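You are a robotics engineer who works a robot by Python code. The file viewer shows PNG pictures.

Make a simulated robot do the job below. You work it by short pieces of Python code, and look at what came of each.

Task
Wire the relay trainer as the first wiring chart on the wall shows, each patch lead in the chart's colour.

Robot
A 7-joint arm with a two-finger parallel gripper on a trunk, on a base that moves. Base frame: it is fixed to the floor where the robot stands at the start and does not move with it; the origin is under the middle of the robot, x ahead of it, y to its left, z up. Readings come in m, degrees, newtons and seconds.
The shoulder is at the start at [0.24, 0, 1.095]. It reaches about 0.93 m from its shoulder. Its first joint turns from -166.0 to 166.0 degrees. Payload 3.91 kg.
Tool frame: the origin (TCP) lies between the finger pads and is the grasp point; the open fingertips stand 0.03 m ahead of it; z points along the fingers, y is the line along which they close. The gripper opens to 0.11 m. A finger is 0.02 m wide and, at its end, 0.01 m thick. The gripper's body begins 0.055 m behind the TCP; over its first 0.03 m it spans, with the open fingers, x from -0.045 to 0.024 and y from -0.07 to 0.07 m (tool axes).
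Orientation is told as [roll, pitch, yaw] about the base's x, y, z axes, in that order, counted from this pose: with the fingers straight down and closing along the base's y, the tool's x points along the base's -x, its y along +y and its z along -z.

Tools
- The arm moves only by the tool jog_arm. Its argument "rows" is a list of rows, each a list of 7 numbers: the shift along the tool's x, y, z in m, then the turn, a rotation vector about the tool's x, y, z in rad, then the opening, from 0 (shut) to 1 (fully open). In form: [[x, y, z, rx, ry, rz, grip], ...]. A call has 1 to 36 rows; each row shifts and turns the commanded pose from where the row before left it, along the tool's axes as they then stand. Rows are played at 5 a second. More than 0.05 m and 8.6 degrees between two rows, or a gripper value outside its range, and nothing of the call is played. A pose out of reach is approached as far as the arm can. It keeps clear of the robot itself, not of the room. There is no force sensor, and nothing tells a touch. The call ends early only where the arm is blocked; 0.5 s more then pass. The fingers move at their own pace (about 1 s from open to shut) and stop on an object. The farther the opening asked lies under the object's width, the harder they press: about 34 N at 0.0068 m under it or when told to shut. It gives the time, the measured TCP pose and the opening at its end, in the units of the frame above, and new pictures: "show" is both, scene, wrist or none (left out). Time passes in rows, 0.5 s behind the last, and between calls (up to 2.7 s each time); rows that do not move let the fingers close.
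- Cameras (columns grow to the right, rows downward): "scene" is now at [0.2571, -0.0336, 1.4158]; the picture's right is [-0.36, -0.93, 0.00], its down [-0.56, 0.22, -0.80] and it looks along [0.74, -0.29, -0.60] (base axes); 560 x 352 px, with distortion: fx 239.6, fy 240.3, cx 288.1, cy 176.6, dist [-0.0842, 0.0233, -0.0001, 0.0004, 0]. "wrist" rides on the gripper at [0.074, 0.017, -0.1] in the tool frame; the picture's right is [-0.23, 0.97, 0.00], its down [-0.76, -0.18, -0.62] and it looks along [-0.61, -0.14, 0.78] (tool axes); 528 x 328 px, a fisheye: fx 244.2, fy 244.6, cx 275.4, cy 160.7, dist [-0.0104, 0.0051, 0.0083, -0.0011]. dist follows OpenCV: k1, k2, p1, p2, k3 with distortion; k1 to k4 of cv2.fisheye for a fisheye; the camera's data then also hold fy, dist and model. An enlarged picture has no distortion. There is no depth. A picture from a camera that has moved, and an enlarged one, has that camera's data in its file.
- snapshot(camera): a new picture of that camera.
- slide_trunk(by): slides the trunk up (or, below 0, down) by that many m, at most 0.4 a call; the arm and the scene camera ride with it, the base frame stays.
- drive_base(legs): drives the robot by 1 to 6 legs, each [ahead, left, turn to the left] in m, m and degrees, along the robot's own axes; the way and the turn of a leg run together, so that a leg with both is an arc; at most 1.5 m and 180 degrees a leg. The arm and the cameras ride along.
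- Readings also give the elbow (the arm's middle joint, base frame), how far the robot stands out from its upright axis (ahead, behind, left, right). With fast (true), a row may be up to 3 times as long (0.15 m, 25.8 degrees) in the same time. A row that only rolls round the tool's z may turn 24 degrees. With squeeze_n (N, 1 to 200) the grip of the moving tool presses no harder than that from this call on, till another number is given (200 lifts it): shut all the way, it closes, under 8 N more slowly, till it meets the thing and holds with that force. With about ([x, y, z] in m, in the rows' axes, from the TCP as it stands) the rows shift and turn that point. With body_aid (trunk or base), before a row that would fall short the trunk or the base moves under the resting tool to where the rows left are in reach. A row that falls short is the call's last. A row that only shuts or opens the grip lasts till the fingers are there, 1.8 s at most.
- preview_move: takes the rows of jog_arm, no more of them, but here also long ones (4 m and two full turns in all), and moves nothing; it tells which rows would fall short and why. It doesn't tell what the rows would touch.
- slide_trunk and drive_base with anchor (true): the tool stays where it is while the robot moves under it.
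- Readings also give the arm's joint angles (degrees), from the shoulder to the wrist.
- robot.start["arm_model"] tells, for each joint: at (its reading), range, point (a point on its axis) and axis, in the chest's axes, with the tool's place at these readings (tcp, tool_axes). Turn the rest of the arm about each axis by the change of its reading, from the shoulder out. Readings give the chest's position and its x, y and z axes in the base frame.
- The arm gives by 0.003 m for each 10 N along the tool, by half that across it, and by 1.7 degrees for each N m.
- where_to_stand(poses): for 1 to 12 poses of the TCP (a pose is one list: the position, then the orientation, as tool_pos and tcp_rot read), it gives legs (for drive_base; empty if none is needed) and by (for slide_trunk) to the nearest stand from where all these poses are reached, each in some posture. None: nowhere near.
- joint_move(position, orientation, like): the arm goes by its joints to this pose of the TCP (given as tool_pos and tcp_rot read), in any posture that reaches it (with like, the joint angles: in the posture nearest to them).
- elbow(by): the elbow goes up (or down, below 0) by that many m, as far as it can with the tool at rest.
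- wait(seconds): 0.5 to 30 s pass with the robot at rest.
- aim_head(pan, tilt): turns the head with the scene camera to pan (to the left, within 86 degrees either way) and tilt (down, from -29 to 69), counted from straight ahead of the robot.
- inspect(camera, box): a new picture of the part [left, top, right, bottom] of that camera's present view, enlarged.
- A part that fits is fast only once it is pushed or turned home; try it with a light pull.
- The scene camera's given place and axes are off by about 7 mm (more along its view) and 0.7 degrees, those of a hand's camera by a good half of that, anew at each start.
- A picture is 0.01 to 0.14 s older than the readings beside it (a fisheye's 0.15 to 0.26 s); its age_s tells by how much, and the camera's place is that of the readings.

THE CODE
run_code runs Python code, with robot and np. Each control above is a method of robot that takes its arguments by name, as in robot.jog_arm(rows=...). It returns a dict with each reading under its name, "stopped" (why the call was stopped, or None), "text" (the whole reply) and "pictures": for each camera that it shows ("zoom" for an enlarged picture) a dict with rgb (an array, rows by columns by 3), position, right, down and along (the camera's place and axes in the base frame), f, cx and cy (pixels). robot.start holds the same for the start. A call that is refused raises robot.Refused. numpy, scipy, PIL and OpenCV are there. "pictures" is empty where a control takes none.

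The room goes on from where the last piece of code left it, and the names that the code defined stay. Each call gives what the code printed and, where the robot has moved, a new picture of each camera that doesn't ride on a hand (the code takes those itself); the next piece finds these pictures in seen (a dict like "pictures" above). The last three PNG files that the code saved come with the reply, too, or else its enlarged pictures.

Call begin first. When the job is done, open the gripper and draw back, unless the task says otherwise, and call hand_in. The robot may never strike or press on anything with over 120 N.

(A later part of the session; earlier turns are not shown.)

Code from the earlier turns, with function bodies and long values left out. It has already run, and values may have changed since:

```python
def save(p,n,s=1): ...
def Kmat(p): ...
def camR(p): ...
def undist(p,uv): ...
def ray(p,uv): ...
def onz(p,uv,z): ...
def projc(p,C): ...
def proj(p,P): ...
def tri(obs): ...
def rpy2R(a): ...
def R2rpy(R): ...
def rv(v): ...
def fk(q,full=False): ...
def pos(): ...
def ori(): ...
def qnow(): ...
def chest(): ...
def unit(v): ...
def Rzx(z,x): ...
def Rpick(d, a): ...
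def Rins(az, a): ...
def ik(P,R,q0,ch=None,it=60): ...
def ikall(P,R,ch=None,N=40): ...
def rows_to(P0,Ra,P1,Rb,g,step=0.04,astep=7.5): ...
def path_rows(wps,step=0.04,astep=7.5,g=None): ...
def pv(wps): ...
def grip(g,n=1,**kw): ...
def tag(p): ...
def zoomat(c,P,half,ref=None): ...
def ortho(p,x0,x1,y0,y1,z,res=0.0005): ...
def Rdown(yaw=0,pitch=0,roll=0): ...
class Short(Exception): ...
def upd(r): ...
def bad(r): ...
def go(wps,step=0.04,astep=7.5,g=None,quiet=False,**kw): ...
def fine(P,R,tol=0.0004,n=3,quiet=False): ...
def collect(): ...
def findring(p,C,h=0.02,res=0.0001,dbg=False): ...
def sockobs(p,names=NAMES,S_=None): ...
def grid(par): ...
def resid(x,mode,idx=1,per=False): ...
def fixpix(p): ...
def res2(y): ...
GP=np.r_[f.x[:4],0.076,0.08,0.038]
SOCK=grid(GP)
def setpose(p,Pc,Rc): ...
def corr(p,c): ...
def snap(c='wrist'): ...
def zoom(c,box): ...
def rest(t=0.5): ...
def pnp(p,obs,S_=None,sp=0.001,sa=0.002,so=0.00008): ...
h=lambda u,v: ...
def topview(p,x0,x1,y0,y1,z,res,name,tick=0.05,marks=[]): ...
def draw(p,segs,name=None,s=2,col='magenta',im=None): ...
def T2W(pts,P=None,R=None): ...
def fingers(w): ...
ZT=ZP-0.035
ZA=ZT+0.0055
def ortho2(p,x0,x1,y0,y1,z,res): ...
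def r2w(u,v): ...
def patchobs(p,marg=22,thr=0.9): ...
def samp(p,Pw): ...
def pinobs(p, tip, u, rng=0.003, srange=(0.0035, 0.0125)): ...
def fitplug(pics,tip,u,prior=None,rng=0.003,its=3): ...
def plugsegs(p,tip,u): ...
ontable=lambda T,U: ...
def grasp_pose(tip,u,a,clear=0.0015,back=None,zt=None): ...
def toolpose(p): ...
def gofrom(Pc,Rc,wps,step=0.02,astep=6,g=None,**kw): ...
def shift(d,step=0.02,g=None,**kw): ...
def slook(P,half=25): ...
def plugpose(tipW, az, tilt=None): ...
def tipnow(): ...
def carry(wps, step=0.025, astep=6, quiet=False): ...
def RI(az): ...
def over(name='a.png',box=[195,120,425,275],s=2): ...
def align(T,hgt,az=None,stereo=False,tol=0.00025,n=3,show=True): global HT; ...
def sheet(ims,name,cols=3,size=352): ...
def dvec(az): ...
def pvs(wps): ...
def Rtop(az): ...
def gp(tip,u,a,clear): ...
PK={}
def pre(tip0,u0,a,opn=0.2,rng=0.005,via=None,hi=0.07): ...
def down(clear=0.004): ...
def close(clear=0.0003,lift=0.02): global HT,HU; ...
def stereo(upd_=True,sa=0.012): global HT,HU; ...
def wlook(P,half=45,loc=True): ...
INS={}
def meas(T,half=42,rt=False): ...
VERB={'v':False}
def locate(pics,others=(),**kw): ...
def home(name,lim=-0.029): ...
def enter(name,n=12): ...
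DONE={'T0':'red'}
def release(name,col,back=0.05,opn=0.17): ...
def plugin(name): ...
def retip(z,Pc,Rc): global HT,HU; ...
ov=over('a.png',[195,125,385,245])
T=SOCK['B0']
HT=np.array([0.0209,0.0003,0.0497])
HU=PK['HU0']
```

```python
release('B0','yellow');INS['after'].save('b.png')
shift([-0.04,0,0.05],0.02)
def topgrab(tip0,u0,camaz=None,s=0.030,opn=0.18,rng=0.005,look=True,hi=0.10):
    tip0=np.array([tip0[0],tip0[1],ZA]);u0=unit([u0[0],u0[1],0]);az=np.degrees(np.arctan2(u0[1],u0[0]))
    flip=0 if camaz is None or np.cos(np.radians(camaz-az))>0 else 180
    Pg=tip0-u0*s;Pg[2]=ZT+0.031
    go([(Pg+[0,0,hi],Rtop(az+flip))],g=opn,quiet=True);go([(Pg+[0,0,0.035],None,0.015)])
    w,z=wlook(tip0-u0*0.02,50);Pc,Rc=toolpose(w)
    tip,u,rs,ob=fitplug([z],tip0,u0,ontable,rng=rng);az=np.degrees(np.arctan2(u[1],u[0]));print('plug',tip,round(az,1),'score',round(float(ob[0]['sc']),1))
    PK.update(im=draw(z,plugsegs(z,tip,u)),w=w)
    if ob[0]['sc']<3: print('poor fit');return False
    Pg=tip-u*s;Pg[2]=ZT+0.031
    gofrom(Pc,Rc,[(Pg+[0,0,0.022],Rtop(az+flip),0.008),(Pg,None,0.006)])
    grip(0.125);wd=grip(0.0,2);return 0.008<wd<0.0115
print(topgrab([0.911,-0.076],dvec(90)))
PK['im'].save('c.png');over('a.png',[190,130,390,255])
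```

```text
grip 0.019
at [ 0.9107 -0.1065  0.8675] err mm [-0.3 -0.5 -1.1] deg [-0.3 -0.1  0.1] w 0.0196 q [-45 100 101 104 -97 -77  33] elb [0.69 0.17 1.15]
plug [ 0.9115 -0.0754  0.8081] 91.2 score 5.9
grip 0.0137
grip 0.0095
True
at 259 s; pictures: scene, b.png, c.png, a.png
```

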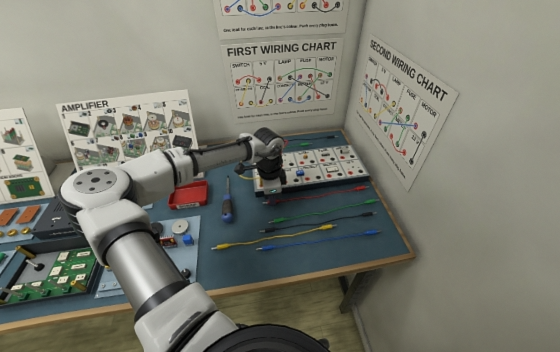

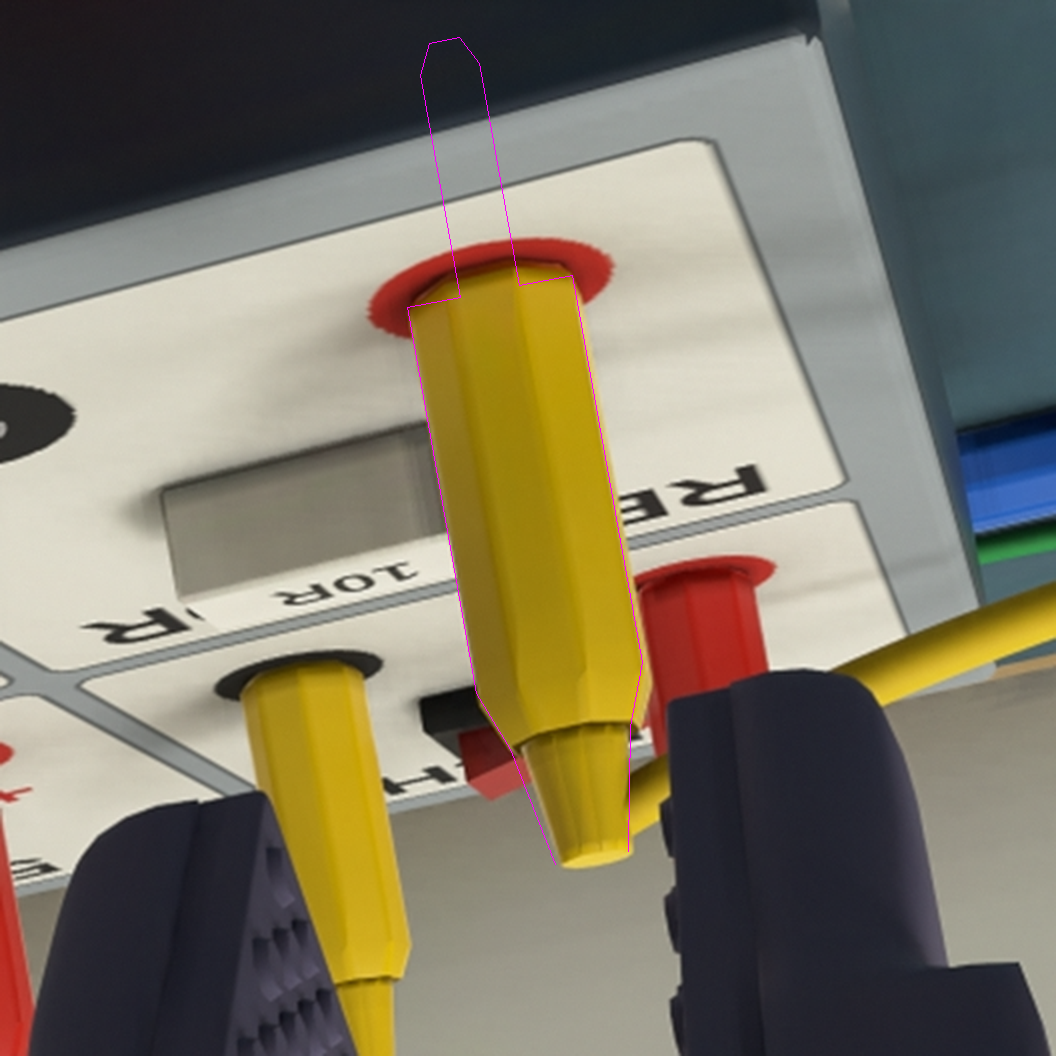

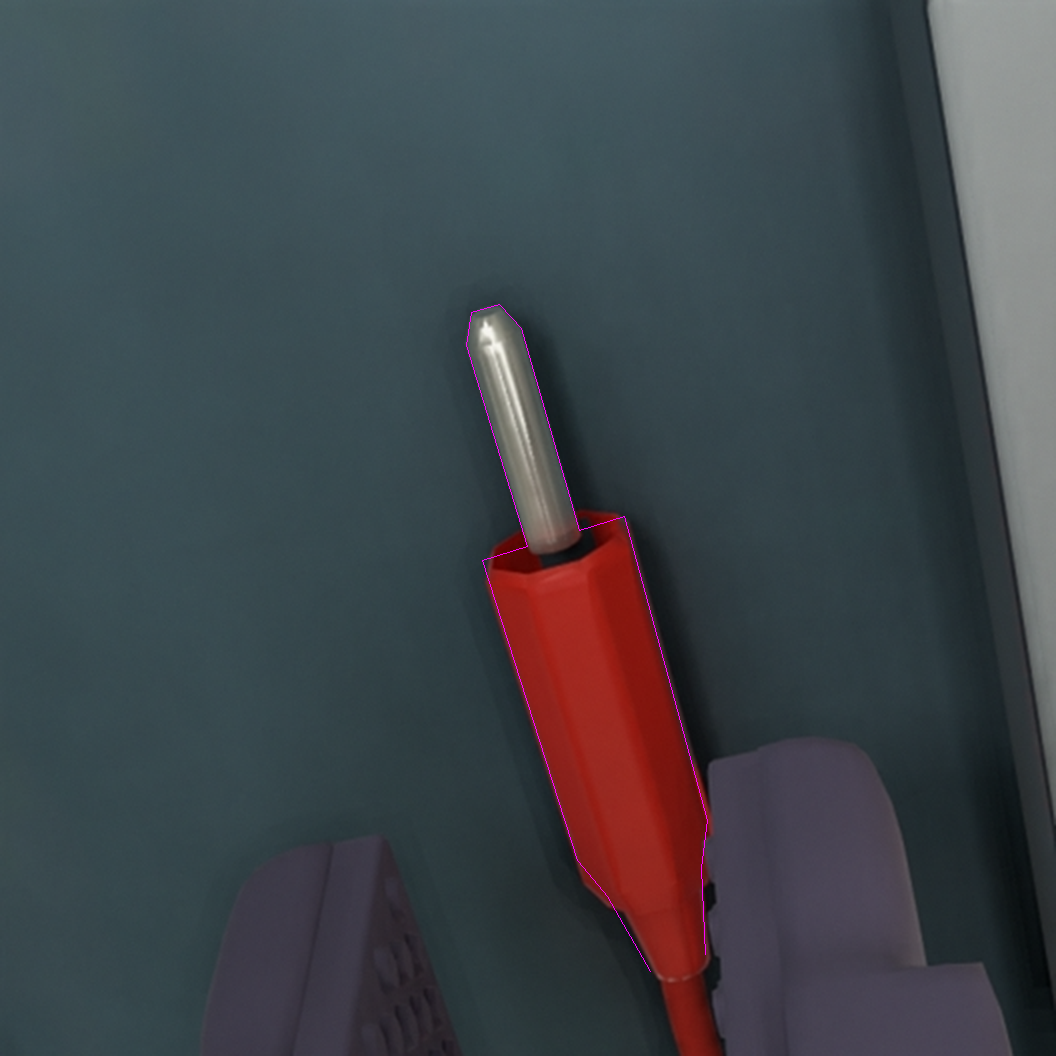

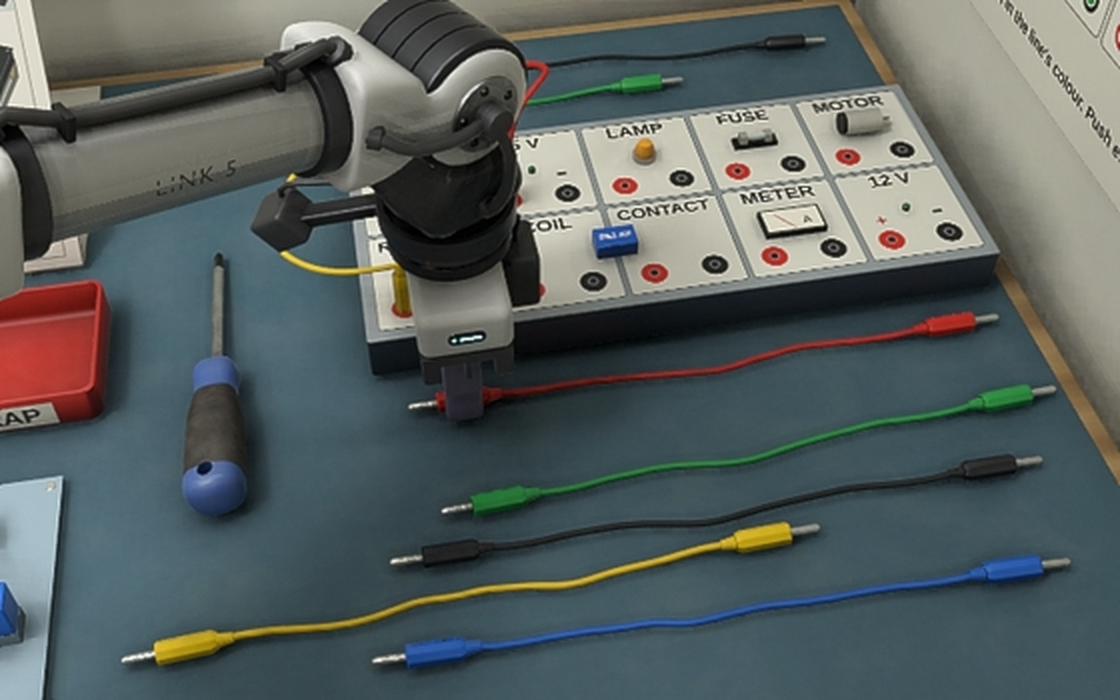

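```python
go([([0.905,-0.125,0.92],None),([0.90,-0.19,1.03],None),([0.89,-0.28,1.13],None),([0.88,-0.33,1.19],None)],step=0.02,quiet=True)
go([([0.725,-0.33,1.19],None)],step=0.012);rest(2)
over('a.png',[200,60,440,290]);save(snap(),'b.png',2)
```

```text
at [ 0.7249 -0.3287  1.1881] err mm [-0.1  1.3 -1.9] deg [ 0.1  0.3 -0.4] w 0.0095 q [ -19  119   66  102 -124 -105   -4] elb [0.71 0.01 1.28]
at 270 s; pictures: scene, a.png, b.png
```

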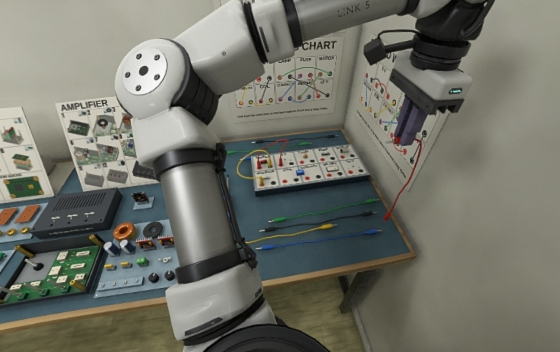

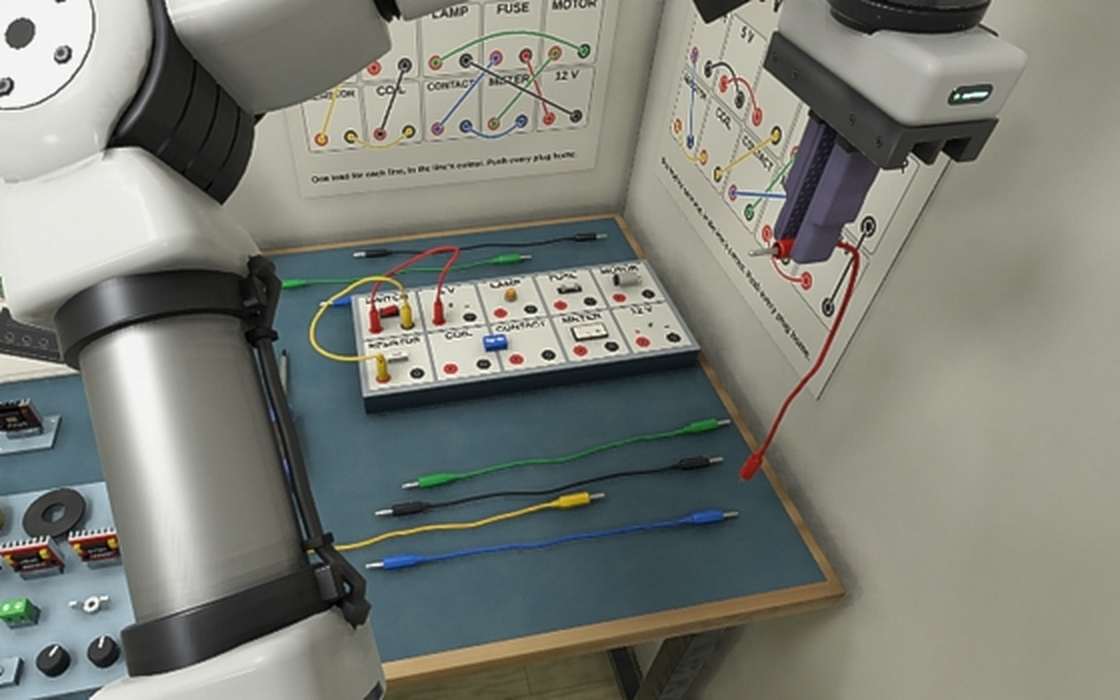

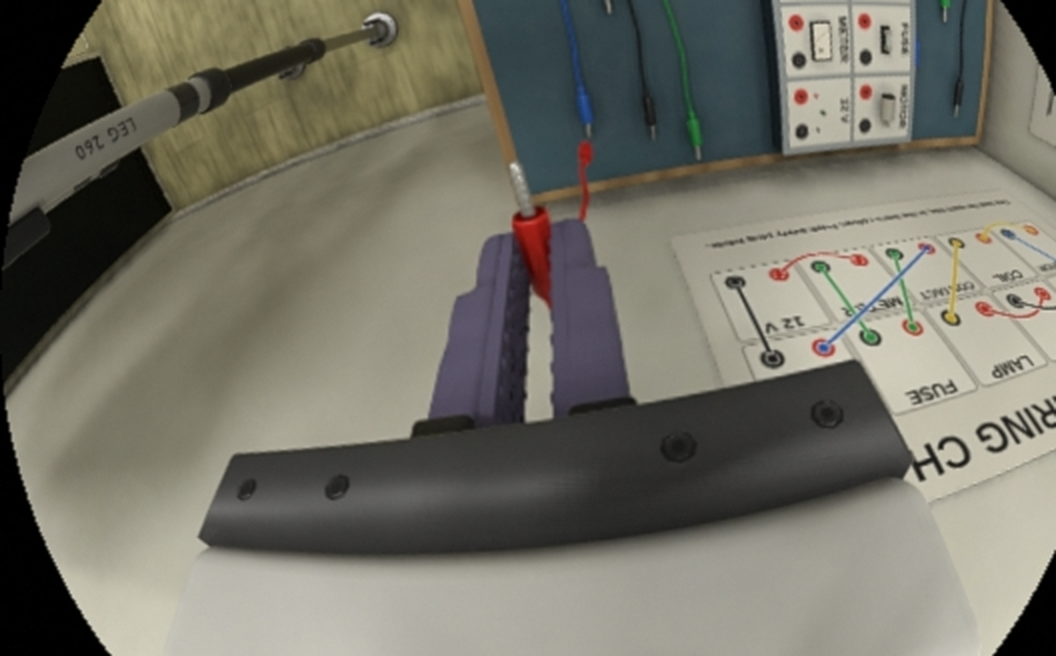

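```python
zz=zoom('scene',[200,60,440,290]);ww=snap()
X,e=tri([(zz,h(742,481)),(ww,h(586,140))]);print(X,e,X-pos())
def lay(P_end_xy,tipxy,hang,L=0.33,n=10,step=0.015):
    # hang: lower tip relative to the TCP; the lower plug lands at tipxy, the hand ends at P_end_xy on the bench
    P0=np.r_[np.array(tipxy)-hang[:2],ZT-hang[2]+0.02];go([(np.r_[P0[:2],pos()[2]],None),(P0,None)],step=0.012,quiet=True);rest(1)
    d=np.array(P_end_xy)-P0[:2];H=P0[2]-0.02-(ZT+0.032);wps=[]
    for f in np.linspace(0,1,n+1):
        th=f*np.pi/2;zf=0.55*np.cos(th)+0.45*(1-f);xf=0.55*np.sin(th)+0.45*f
        wps.append((np.r_[P0[:2]+d*xf,ZT+0.034+H*zf],None))
    go(wps,step=step)
lay([0.718,-0.075],[0.718,-0.40],X-pos())
rest();over('a.png',[200,150,440,290])
```

```text
[ 0.7463 -0.3899  0.8742] [0.0009 0.0009] [ 0.0215 -0.0612 -0.3138]
at [ 0.7165 -0.0736  0.8351] err mm [-1.5  1.4 -1.5] deg [0. 0. 0.] w 0.0095 q [-68  83  98 141 -80 -90  16] elb [0.58 0.26 1.05]
at 282 s; pictures: scene, a.png
```

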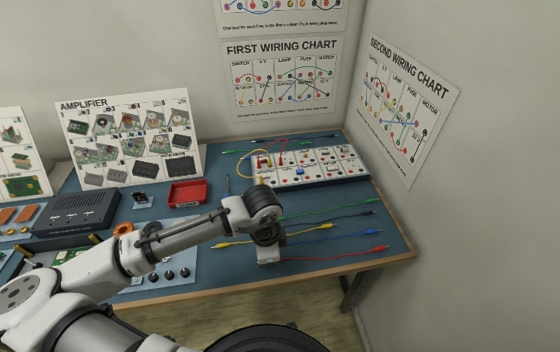

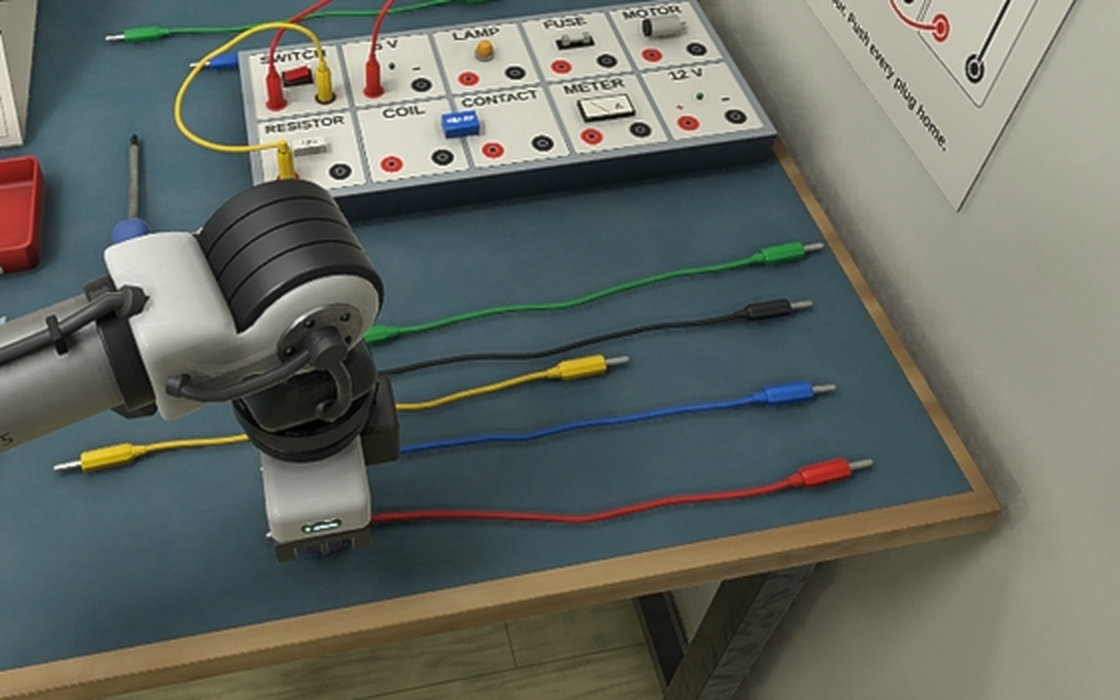

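```python
grip(0.19,2);shift([0,0,0.08],0.02)
go([([0.85,-0.25,0.98],Rtop(180))],quiet=True)
pre([0.8615,-0.453],dvec(272),35,opn=0.19,via=[([0.86,-0.33,0.96],Rpick(dvec(255),55))]);down()
sheet([PK['im'],PK['im2']],'a.png',2,600);save(PK['w'],'b.png',2)
```

```text
grip 0.0205
at [ 0.8614 -0.4028  0.8556] err mm [ 1.7 -1.6 -0.4] deg [-0.1  0.2  0.2] w 0.0205 q [ -34   72   94  106  -92  -38 -156] elb [0.72 0.1  0.98]
plug [ 0.8612 -0.4519  0.8081] az -86.8 score 7.4
plug moved mm [-0.  -0.1  0. ] az -86.8 score 6.7 corner mm cam 4.4 tcp 2.6 in tool [ 0.0105 -0.0006  0.057 ] [ 0.5774 -0.0033  0.8165]
at 294 s; pictures: scene, a.png, b.png
```

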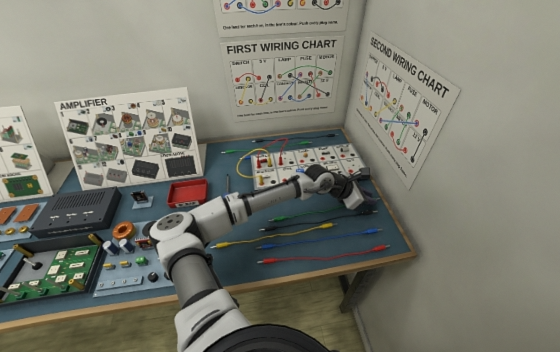

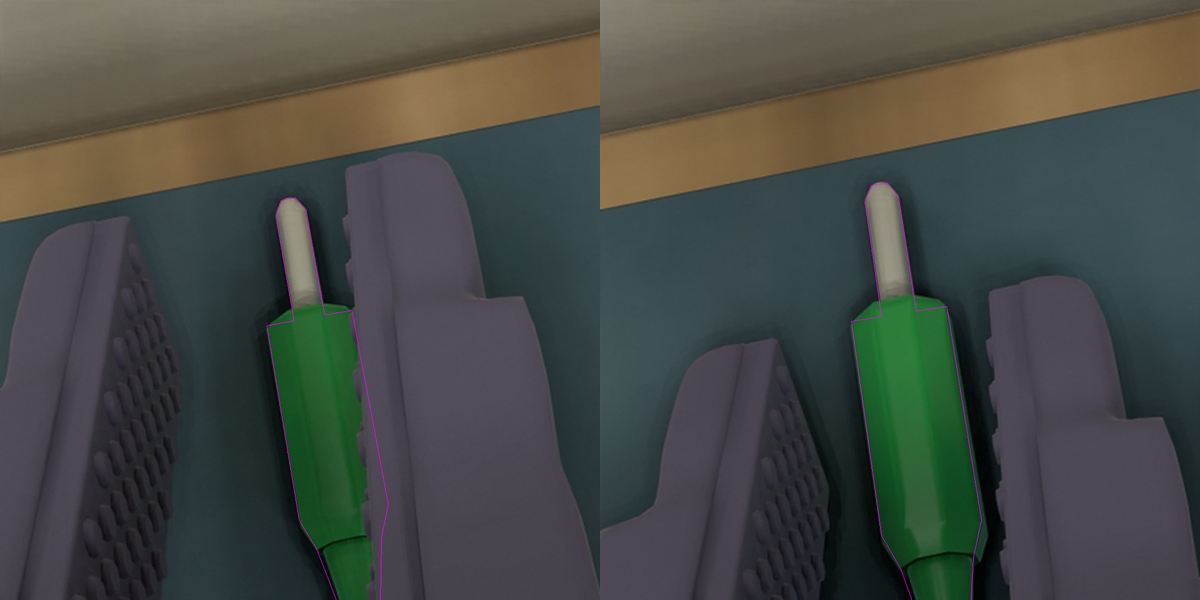

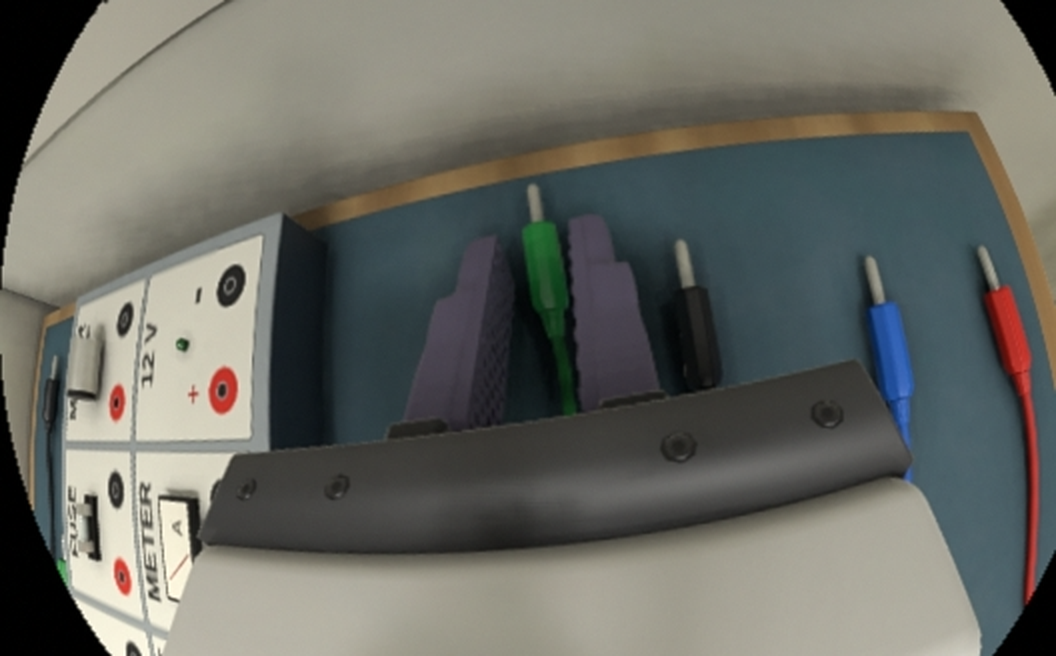

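```python
def stereo(sa=0.012):
    global HT,HU
    w,z=wlook(T2W(HT-0.01*HU),42);Pc,Rc=toolpose(w)
    s,zs_=slook(Pc+Rc@(HT-0.015*HU),20)
    pr=lambda T_,U_:list((Rc.T@U_-HU)/sa)+list((Rc.T@(T_-Pc)-HT)/0.001)
    t3,u3,rs,ob=fitplug([z,zs_],Pc+Rc@HT,Rc@HU,pr,rng=0.002)
    good=w['n']>=8 and min(b['sc'] for b in ob)>3.3 and np.abs(rs).max()<2.5
    print('held (stereo)',Rc.T@(t3-Pc),Rc.T@u3,'max res',np.abs(rs).max().round(1),'scores',[round(float(b['sc']),1) for b in ob],'patches',w['n'],'used' if good else 'NOT used')
    PK['im4']=draw(z,plugsegs(z,t3,u3));PK['im5']=draw(zs_,plugsegs(zs_,t3,u3))
    if good: HT,HU=Rc.T@(t3-Pc),Rc.T@u3
close();stereo()
sheet([PK['im3'],PK['im4'],PK['im5']],'c.png',3,400)
T=SOCK['T4']
carry([([0.865,-0.36,0.86],None),([0.89,-0.29,0.87],RI(195)),([0.99,-0.245,0.872],None),(T+[0,0,0.025],None)],step=0.015);rest()
over('a.png',[210,130,410,255]);save(snap(),'b.png',2)
```

```text
grip 0.0138
grip 0.0098
held (bench) [ 0.0121 -0.0003  0.0545] [ 0.5712 -0.0034  0.8208] angle 34.8
held (stereo) [ 0.0123 -0.0002  0.0539] [ 0.5707 -0.0037  0.8211] max res 0.6 scores [7.7, 4.7] patches 20 used
tip [ 1.0486 -0.2332  0.8644] w 0.0098 q [-22 104 104  94 -66 -74 -93] elb [0.75 0.04 1.17]
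at 308 s; pictures: scene, c.png, a.png, b.png
```

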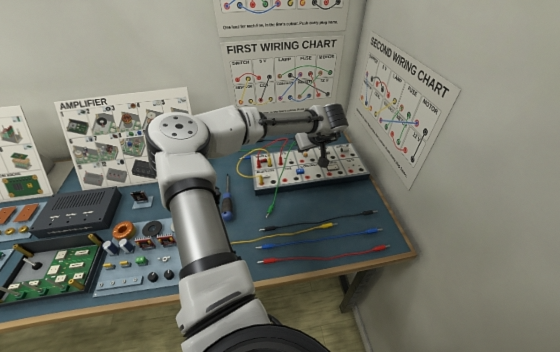

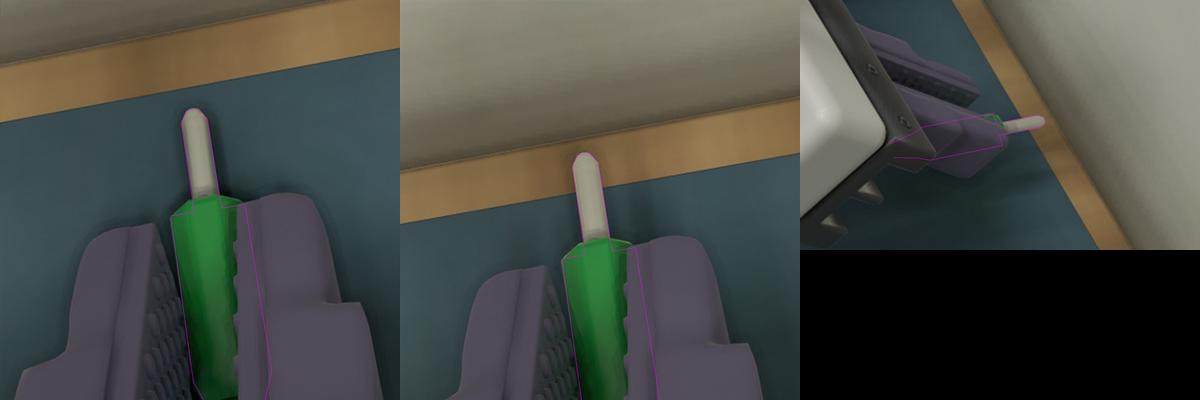

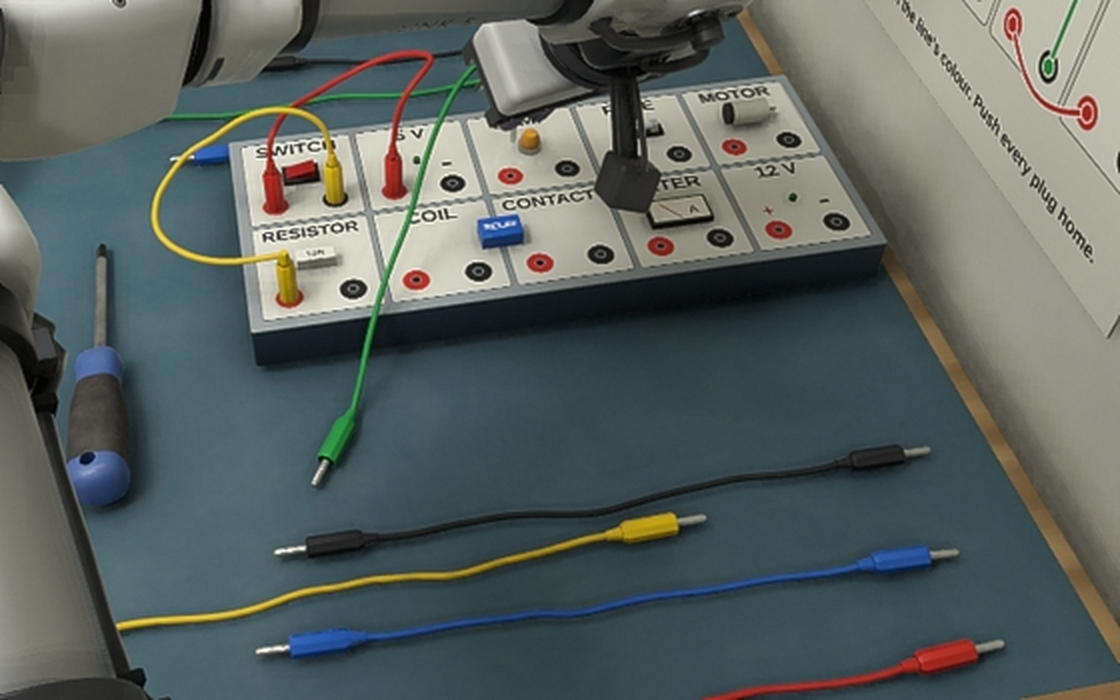

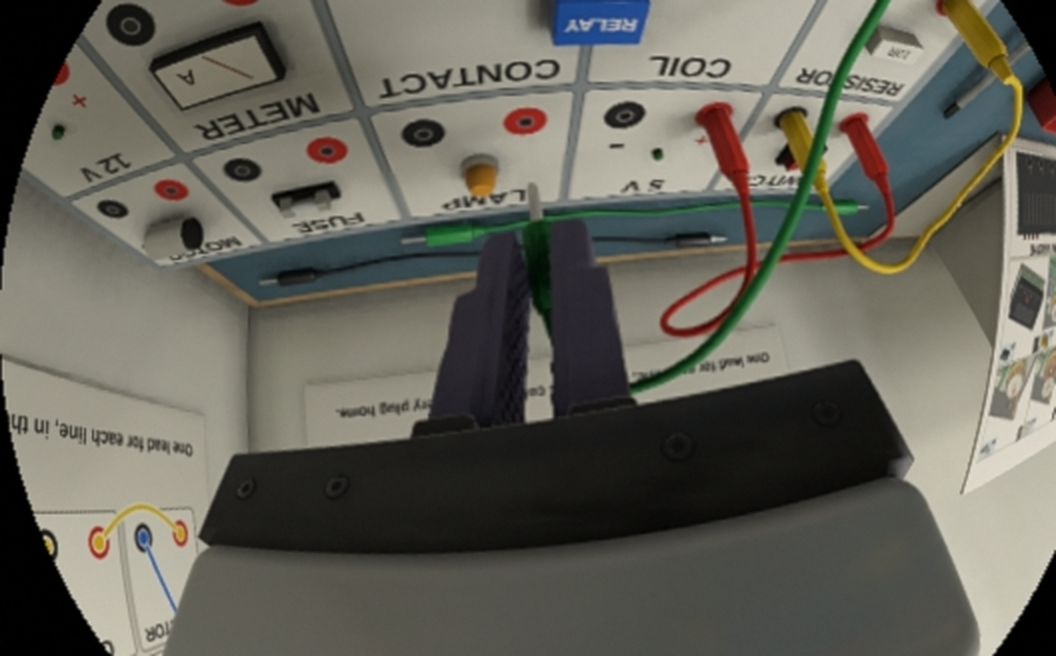

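```python
def park(y=-0.3):
    shift([-0.04,0,0.05],0.02);go([([0.90,y,1.05],Rins(180,20))],quiet=True);rest()
def survey(x0=0.74,x1=0.98,y0=-0.47,y1=0.06,box=[210,125,420,265]):
    global ov
    ov=over('b.png',box);topview(ov,x0,x1,y0,y1,ZA,0.0005,'c.png')
if plugin('T4'):
    release('T4','green');sheet(INS['ims2'][-2:]+[INS['after']],'a.png',3,400);park(-0.33);survey()
```

```text
retip side 0.2 along (unused) 0.14 score 5.8 used
  start [ 1.7 -1.1 27. ] [0.5 0.1] 20
  retip side -0.05 along (unused) 0.09 score 5.4 used
  enter [-0.11  0.04  4.99] cmd 5.0 tilt [-0.1 -0.3] patches 15
  enter [ 0.68 -1.11  3.08] cmd 3.0 tilt [-0.1 -0.3] patches 15
  enter [-0.51  0.51  1.71] cmd 1.4 tilt [-0.1 -0.2] patches 15
  enter [-0.43  0.48 -0.4 ] cmd -1.1 tilt [-0.  -0.2] patches 14
  enter [-0.04 -0.   -2.34] cmd -3.6 tilt [-0.1 -0.2] patches 13
  enter [-0.05 -0.01 -4.59] cmd -6.1 tilt [-0.2 -0.3] patches 13
  push [ -0.05   0.   -10.51] cmd -12.0 tilt [ 0.2 -0.3] patches 8
  push [  0.28  -0.13 -16.97] cmd -22.5 tilt [ 0.2 -0.1] patches 7
  push [  0.38  -0.15 -17.03] cmd -24.5 tilt [ 0.4 -0.1] patches 8
entered True home True
grip 0.0185
at 327 s; pictures: scene, a.png, b.png, c.png
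```

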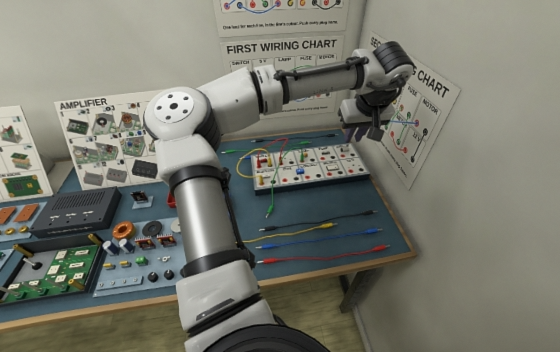

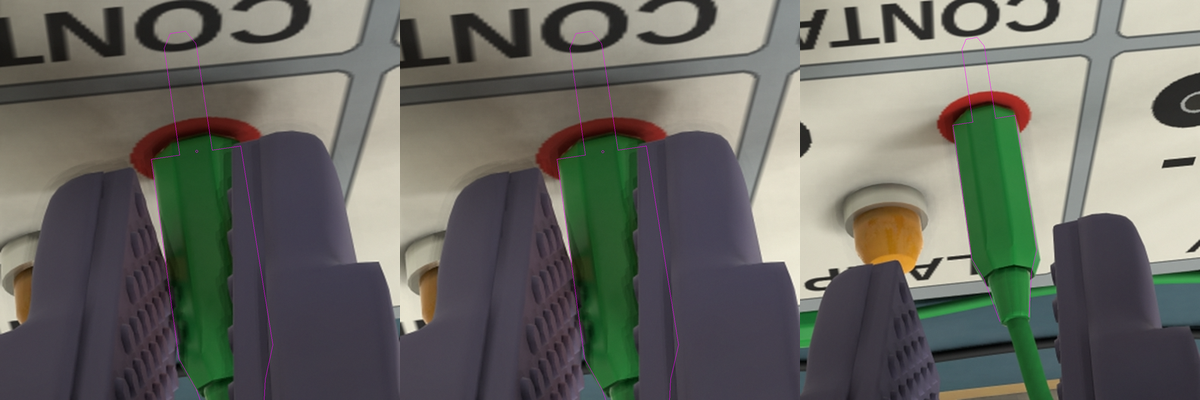

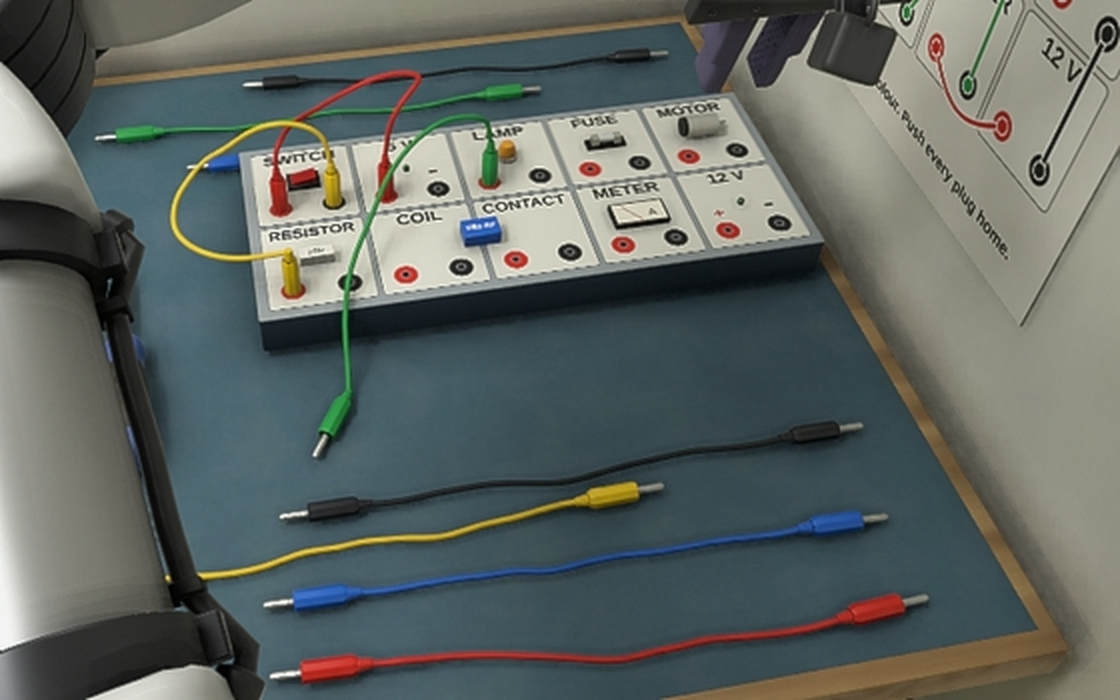

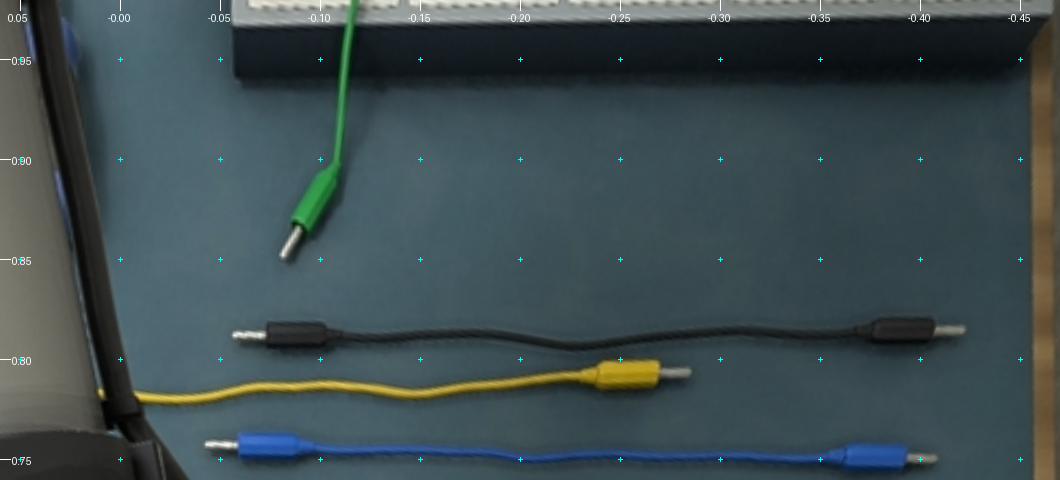

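```python
def putdown(tip,az,s=0.030,via=[],lift=0.012,camflip=0,up=0.06):
    d=dvec(az);P=np.array([tip[0],tip[1],0])-d*s;P[2]=ZT+0.0318
    shift([0,0,lift],0.006)
    go(via+[(P+[0,0,lift],Rtop(az+camflip)),(P,None,0.005)],step=0.012)
    grip(0.17,2);shift([0,0,up],0.015)
if topgrab([0.849,-0.081],dvec(151),hi=0.14):
    putdown([0.828,-0.215],165)
PK['im'].save('a.png');rest();save(snap(),'b.png',2)
```

```text
at [ 0.8762 -0.0934  0.8717] err mm [1.  2.1 3.1] deg [ 0.   0.  -0.2] w 0.02 q [-51  89  92 112 -88 -89 -31] elb [0.67 0.2  1.09]
plug [ 0.8515 -0.0813  0.8081] 149.3 score 7.0
grip 0.0135
grip 0.0096
at [ 0.8569 -0.2222  0.8353] err mm [-0.1  0.6  0.9] deg [ 0.1  0.3 -0.2] w 0.0096 q [-34  84  94 109 -84 -88 -60] elb [0.73 0.11 1.06]
grip 0.019
at 342 s; pictures: scene, a.png, b.png
```

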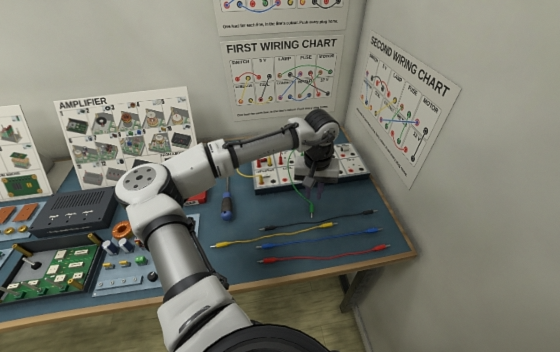

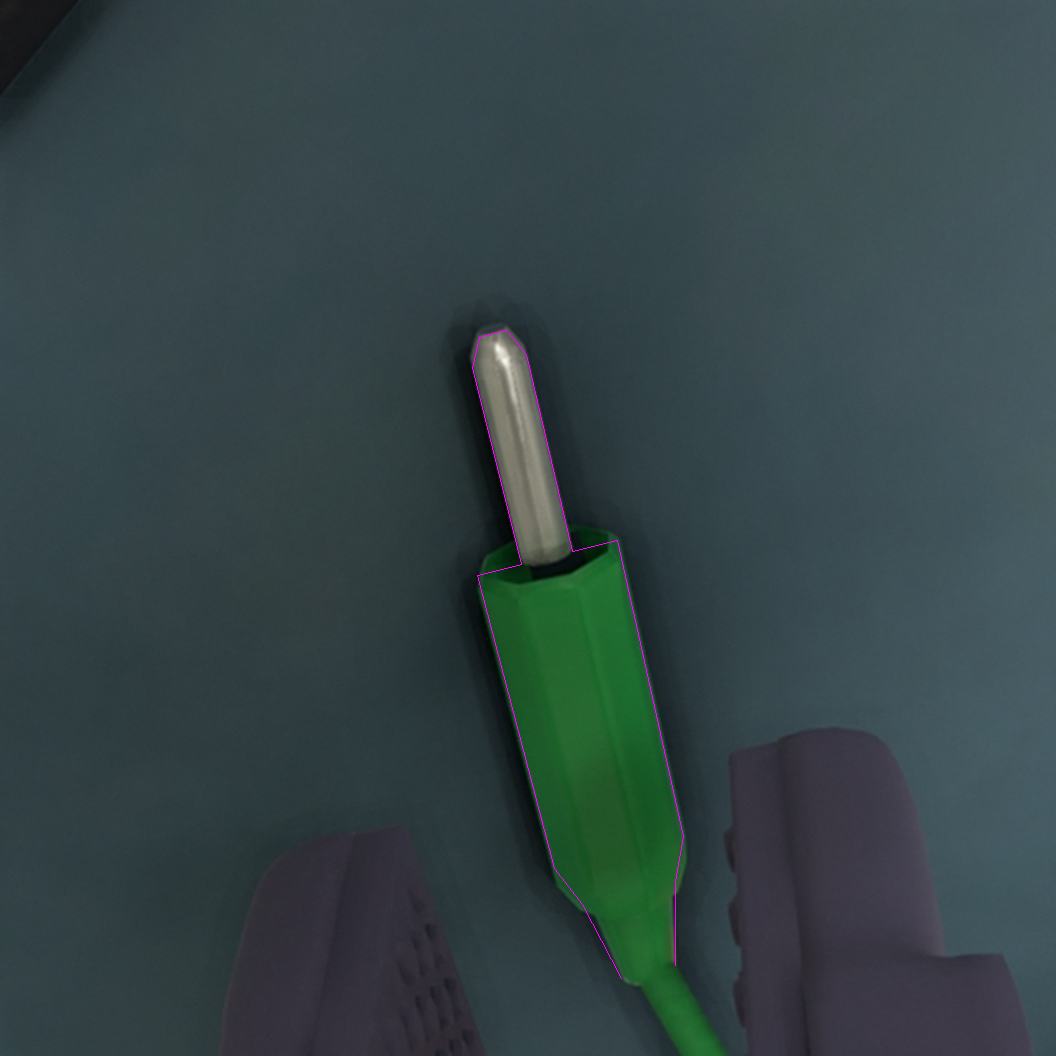

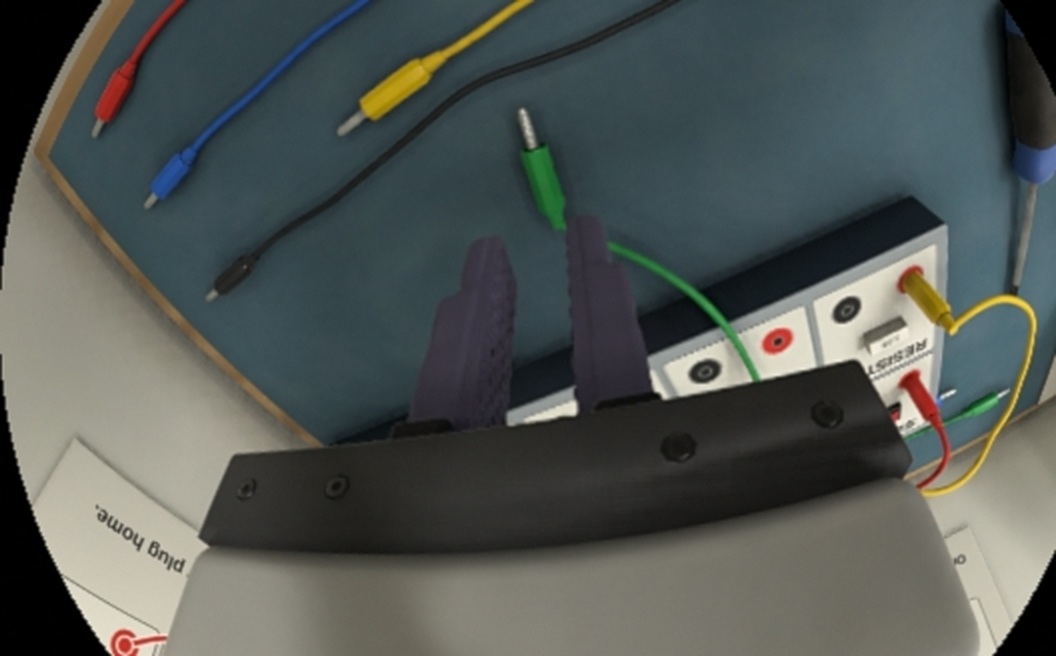

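```python
def obstacles(skip=()):
    O={}
    Rz=rv([0,0,GP[3]]);c=SOCK['B0']
    a,b=np.meshgrid(np.arange(-0.023,0.1451,0.004),np.arange(-0.365,0.0241,0.004))
    O['trainer']=c+np.c_[a.ravel(),b.ravel(),0*a.ravel()]@Rz.T
    for n,(u0,u1,v0,v1,hh) in dict(switch=(105,185,118,175,0.013),lamp=(580,632,110,168,0.02),fuse=(785,885,110,158,0.012),motor=(1005,1125,95,160,0.022),res=(105,185,368,405,0.009),relay=(452,542,350,410,0.016),meter=(773,905,345,415,0.009)).items():
        O[n]=np.array([r2w(u,v)+[0,0,hh] for u in np.linspace(u0,u1,6) for v in np.linspace(v0,v1,4)])
    for n in DONE:
        if n in skip: continue
        O[n]=np.array([SOCK[n]+[r*np.cos(t),r*np.sin(t),z] for z,r in ((0.004,.006),(.011,.006),(.018,.006),(.026,.006),(.031,.004),(.038,.0025)) for t in np.arange(0,6.28,0.785)])
    O['screwdriver']=np.array([[x,0.035+0.017*np.cos(t),ZT+0.016+0.017*np.sin(t)] for x in np.arange(0.862,0.97,0.008) for t in np.arange(0,3.2,0.5)])
    a,b=np.meshgrid(np.arange(0.6,1.32,0.01),np.arange(0.8,1.5,0.01));O['wall']=np.c_[a.ravel(),-0.4845+0*a.ravel(),b.ravel()]
    a,b=np.meshgrid(np.arange(-0.5,0.3,0.01),np.arange(0.8,1.5,0.01));O['backwall']=np.c_[1.305+0*a.ravel(),a.ravel(),b.ravel()]
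    return O
def clearance(P,R,wd=0.02,skip=(),top=4):
    B={'fingerA':([-.0105,wd/2,.008],[.0105,wd/2+.0105,.03]),'fingerB':([-.0105,-wd/2-.0105,.008],[.0105,-wd/2,.03]),
       'fA2':([-.011,wd/2,-.055],[.011,wd/2+.017,.01]),'fB2':([-.011,-wd/2-.017,-.055],[.011,-wd/2,.01]),
       'body':([-.028,-.062,-.105],[.026,.062,-.053]),'box':([-.048,-.03,-.125],[0,.03,-.062]),'flange':([-.042,-.042,-.17],[.042,.042,-.1]),
       'wrist':([-.06,-.06,-.26],[.06,.06,-.16]),'cam':([.058,0,-.14],[.112,.044,-.088]),'arm':([.03,0,-.14],[.08,.03,-.11])}
    out=[]
    for n,pts in obstacles(skip).items():
        q=(pts-P)@R;best=(9,'')
        for k,(lo,hi) in B.items():
            d=np.maximum(np.array(lo)-q,q-np.array(hi));dd=np.linalg.norm(np.maximum(d,0),axis=1)+np.minimum(d.max(1),0)
            if dd.min()<best[0]: best=(dd.min(),k)
        out.append((round(best[0]*1000,1),n,best[1]))
    out.sort();return [(float(a),b,c) for a,b,c in out[:top]]
tip0=np.array([0.828,-0.215,ZA])
for a in (38,42,46):
    Pg,Rg=gp(tip0,dvec(165),a,0);print(a,clearance(Pg,Rg),pvs([(Pg+[0,0,0.08],Rg),(Pg,Rg)]))
```

```text
38 [(-5.9, 'trainer', 'box'), (-4.1, 'relay', 'box'), (4.6, 'T4', 'wrist'), (20.2, 'meter', 'flange')] ok
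42 [(-1.1, 'trainer', 'box'), (3.0, 'relay', 'box'), (17.4, 'T4', 'wrist'), (28.4, 'meter', 'flange')] ok
46 [(4.8, 'trainer', 'box'), (10.5, 'relay', 'box'), (30.5, 'T4', 'wrist'), (35.6, 'meter', 'box')] ok
at 342 s; pictures: scene
```

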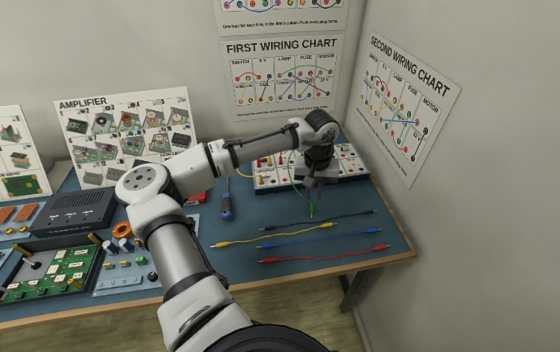

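```python
Pg,Rg=gp(tip0,dvec(165),46,0)
pre(tip0,dvec(165),46,opn=0.19,via=[(Pg+[0,0,0.09],Rg)]);down()
sheet([PK['im'],PK['im2']],'a.png',2,600);save(PK['w'],'b.png',2)
```

```text
at [ 0.876  -0.2276  0.8591] err mm [0.2 0.2 0. ] deg [-0.1 -0.3  0.1] w 0.0209 q [ -13   89  108   66 -123 -109  -38] elb [ 0.77 -0.02  1.1 ]
plug [ 0.8261 -0.2157  0.8081] az 167.3 score 6.4
plug moved mm [2.5 0.3 0. ] az 167.3 score 6.6 corner mm cam 3.9 tcp 3.1 in tool [ 0.0167 -0.      0.0535] [ 0.721  -0.0033  0.693 ]
at 348 s; pictures: scene, a.png, b.png
```

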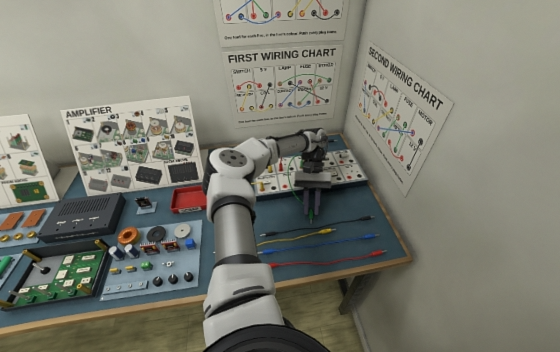

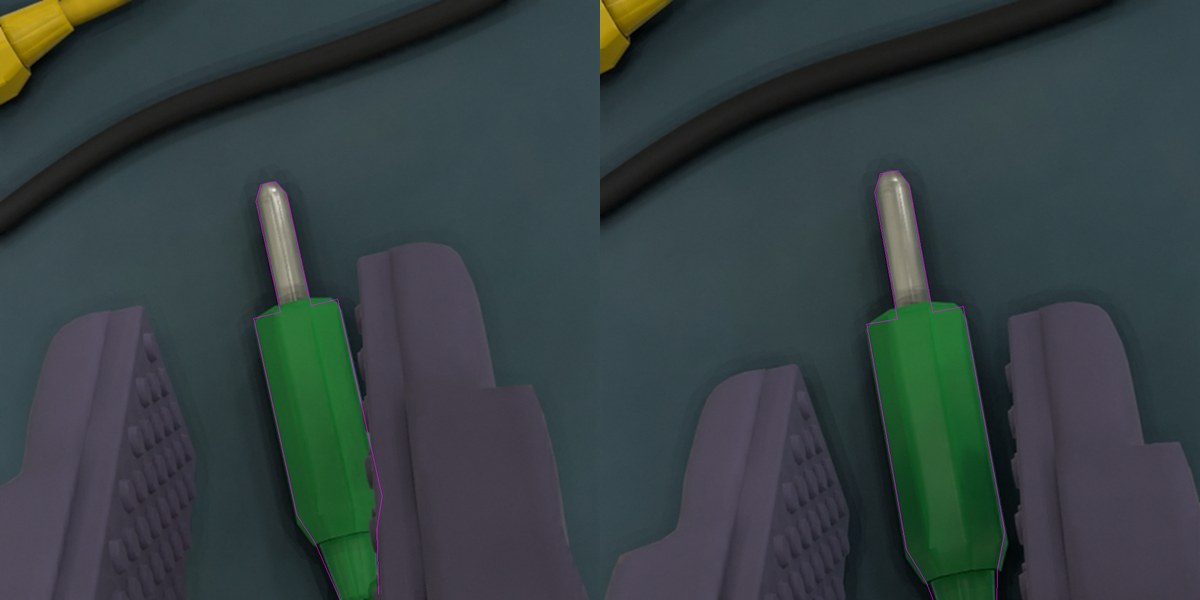

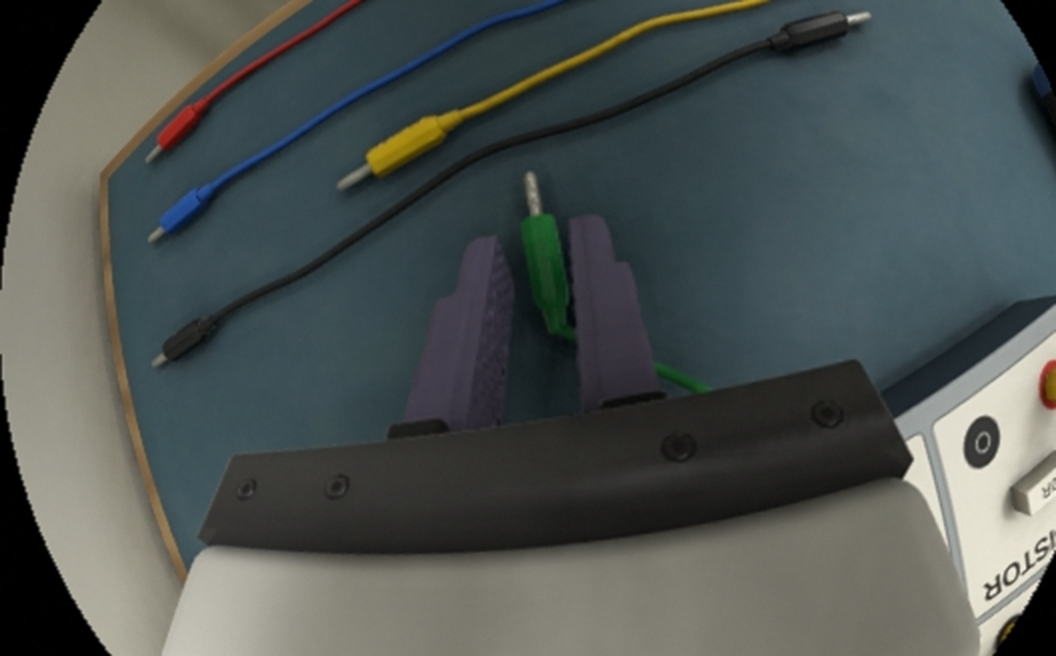

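```python
close();stereo()
sheet([PK['im3'],PK['im4'],PK['im5']],'c.png',3,400)
T=SOCK['T9']
for az in (150,165):
    P_,R_=plugpose(T-[0,0,0.017],az);print(az,clearance(P_,R_))
carry([([0.86,-0.225,0.88],None),([0.96,-0.27,0.92],RI(165)),([1.08,-0.32,0.92],None),([1.125,-0.36,0.885],RI(155)),([1.10,-0.40,0.88],None),(T+[0.005,0,0.04],None),(T+[0,0,0.022],None)],step=0.015);rest()
over('a.png',[220,110,420,235]);save(snap(),'b.png',2)
```

```text
grip 0.0137
grip 0.0099
held (bench) [ 0.0201 -0.0008  0.0514] [ 0.7214 -0.0221  0.6921] angle 46.2
held (stereo) [ 0.0203 -0.0006  0.0507] [ 0.7214 -0.0189  0.6923] max res 0.8 scores [6.4, 6.2] patches 0 NOT used
150 [(3.2, 'motor', 'fingerA'), (4.4, 'trainer', 'fingerB'), (28.7, 'wall', 'body'), (42.7, 'meter', 'body')]
165 [(4.5, 'trainer', 'fingerB'), (7.2, 'motor', 'fingerA'), (12.5, 'wall', 'body'), (43.3, 'meter', 'body')]
tip [ 1.0507 -0.4233  0.8586] w 0.0096 q [-10  97 106  88 -53 -52 -71] elb [ 0.77 -0.03  1.14]
at 363 s; pictures: scene, c.png, a.png, b.png
```

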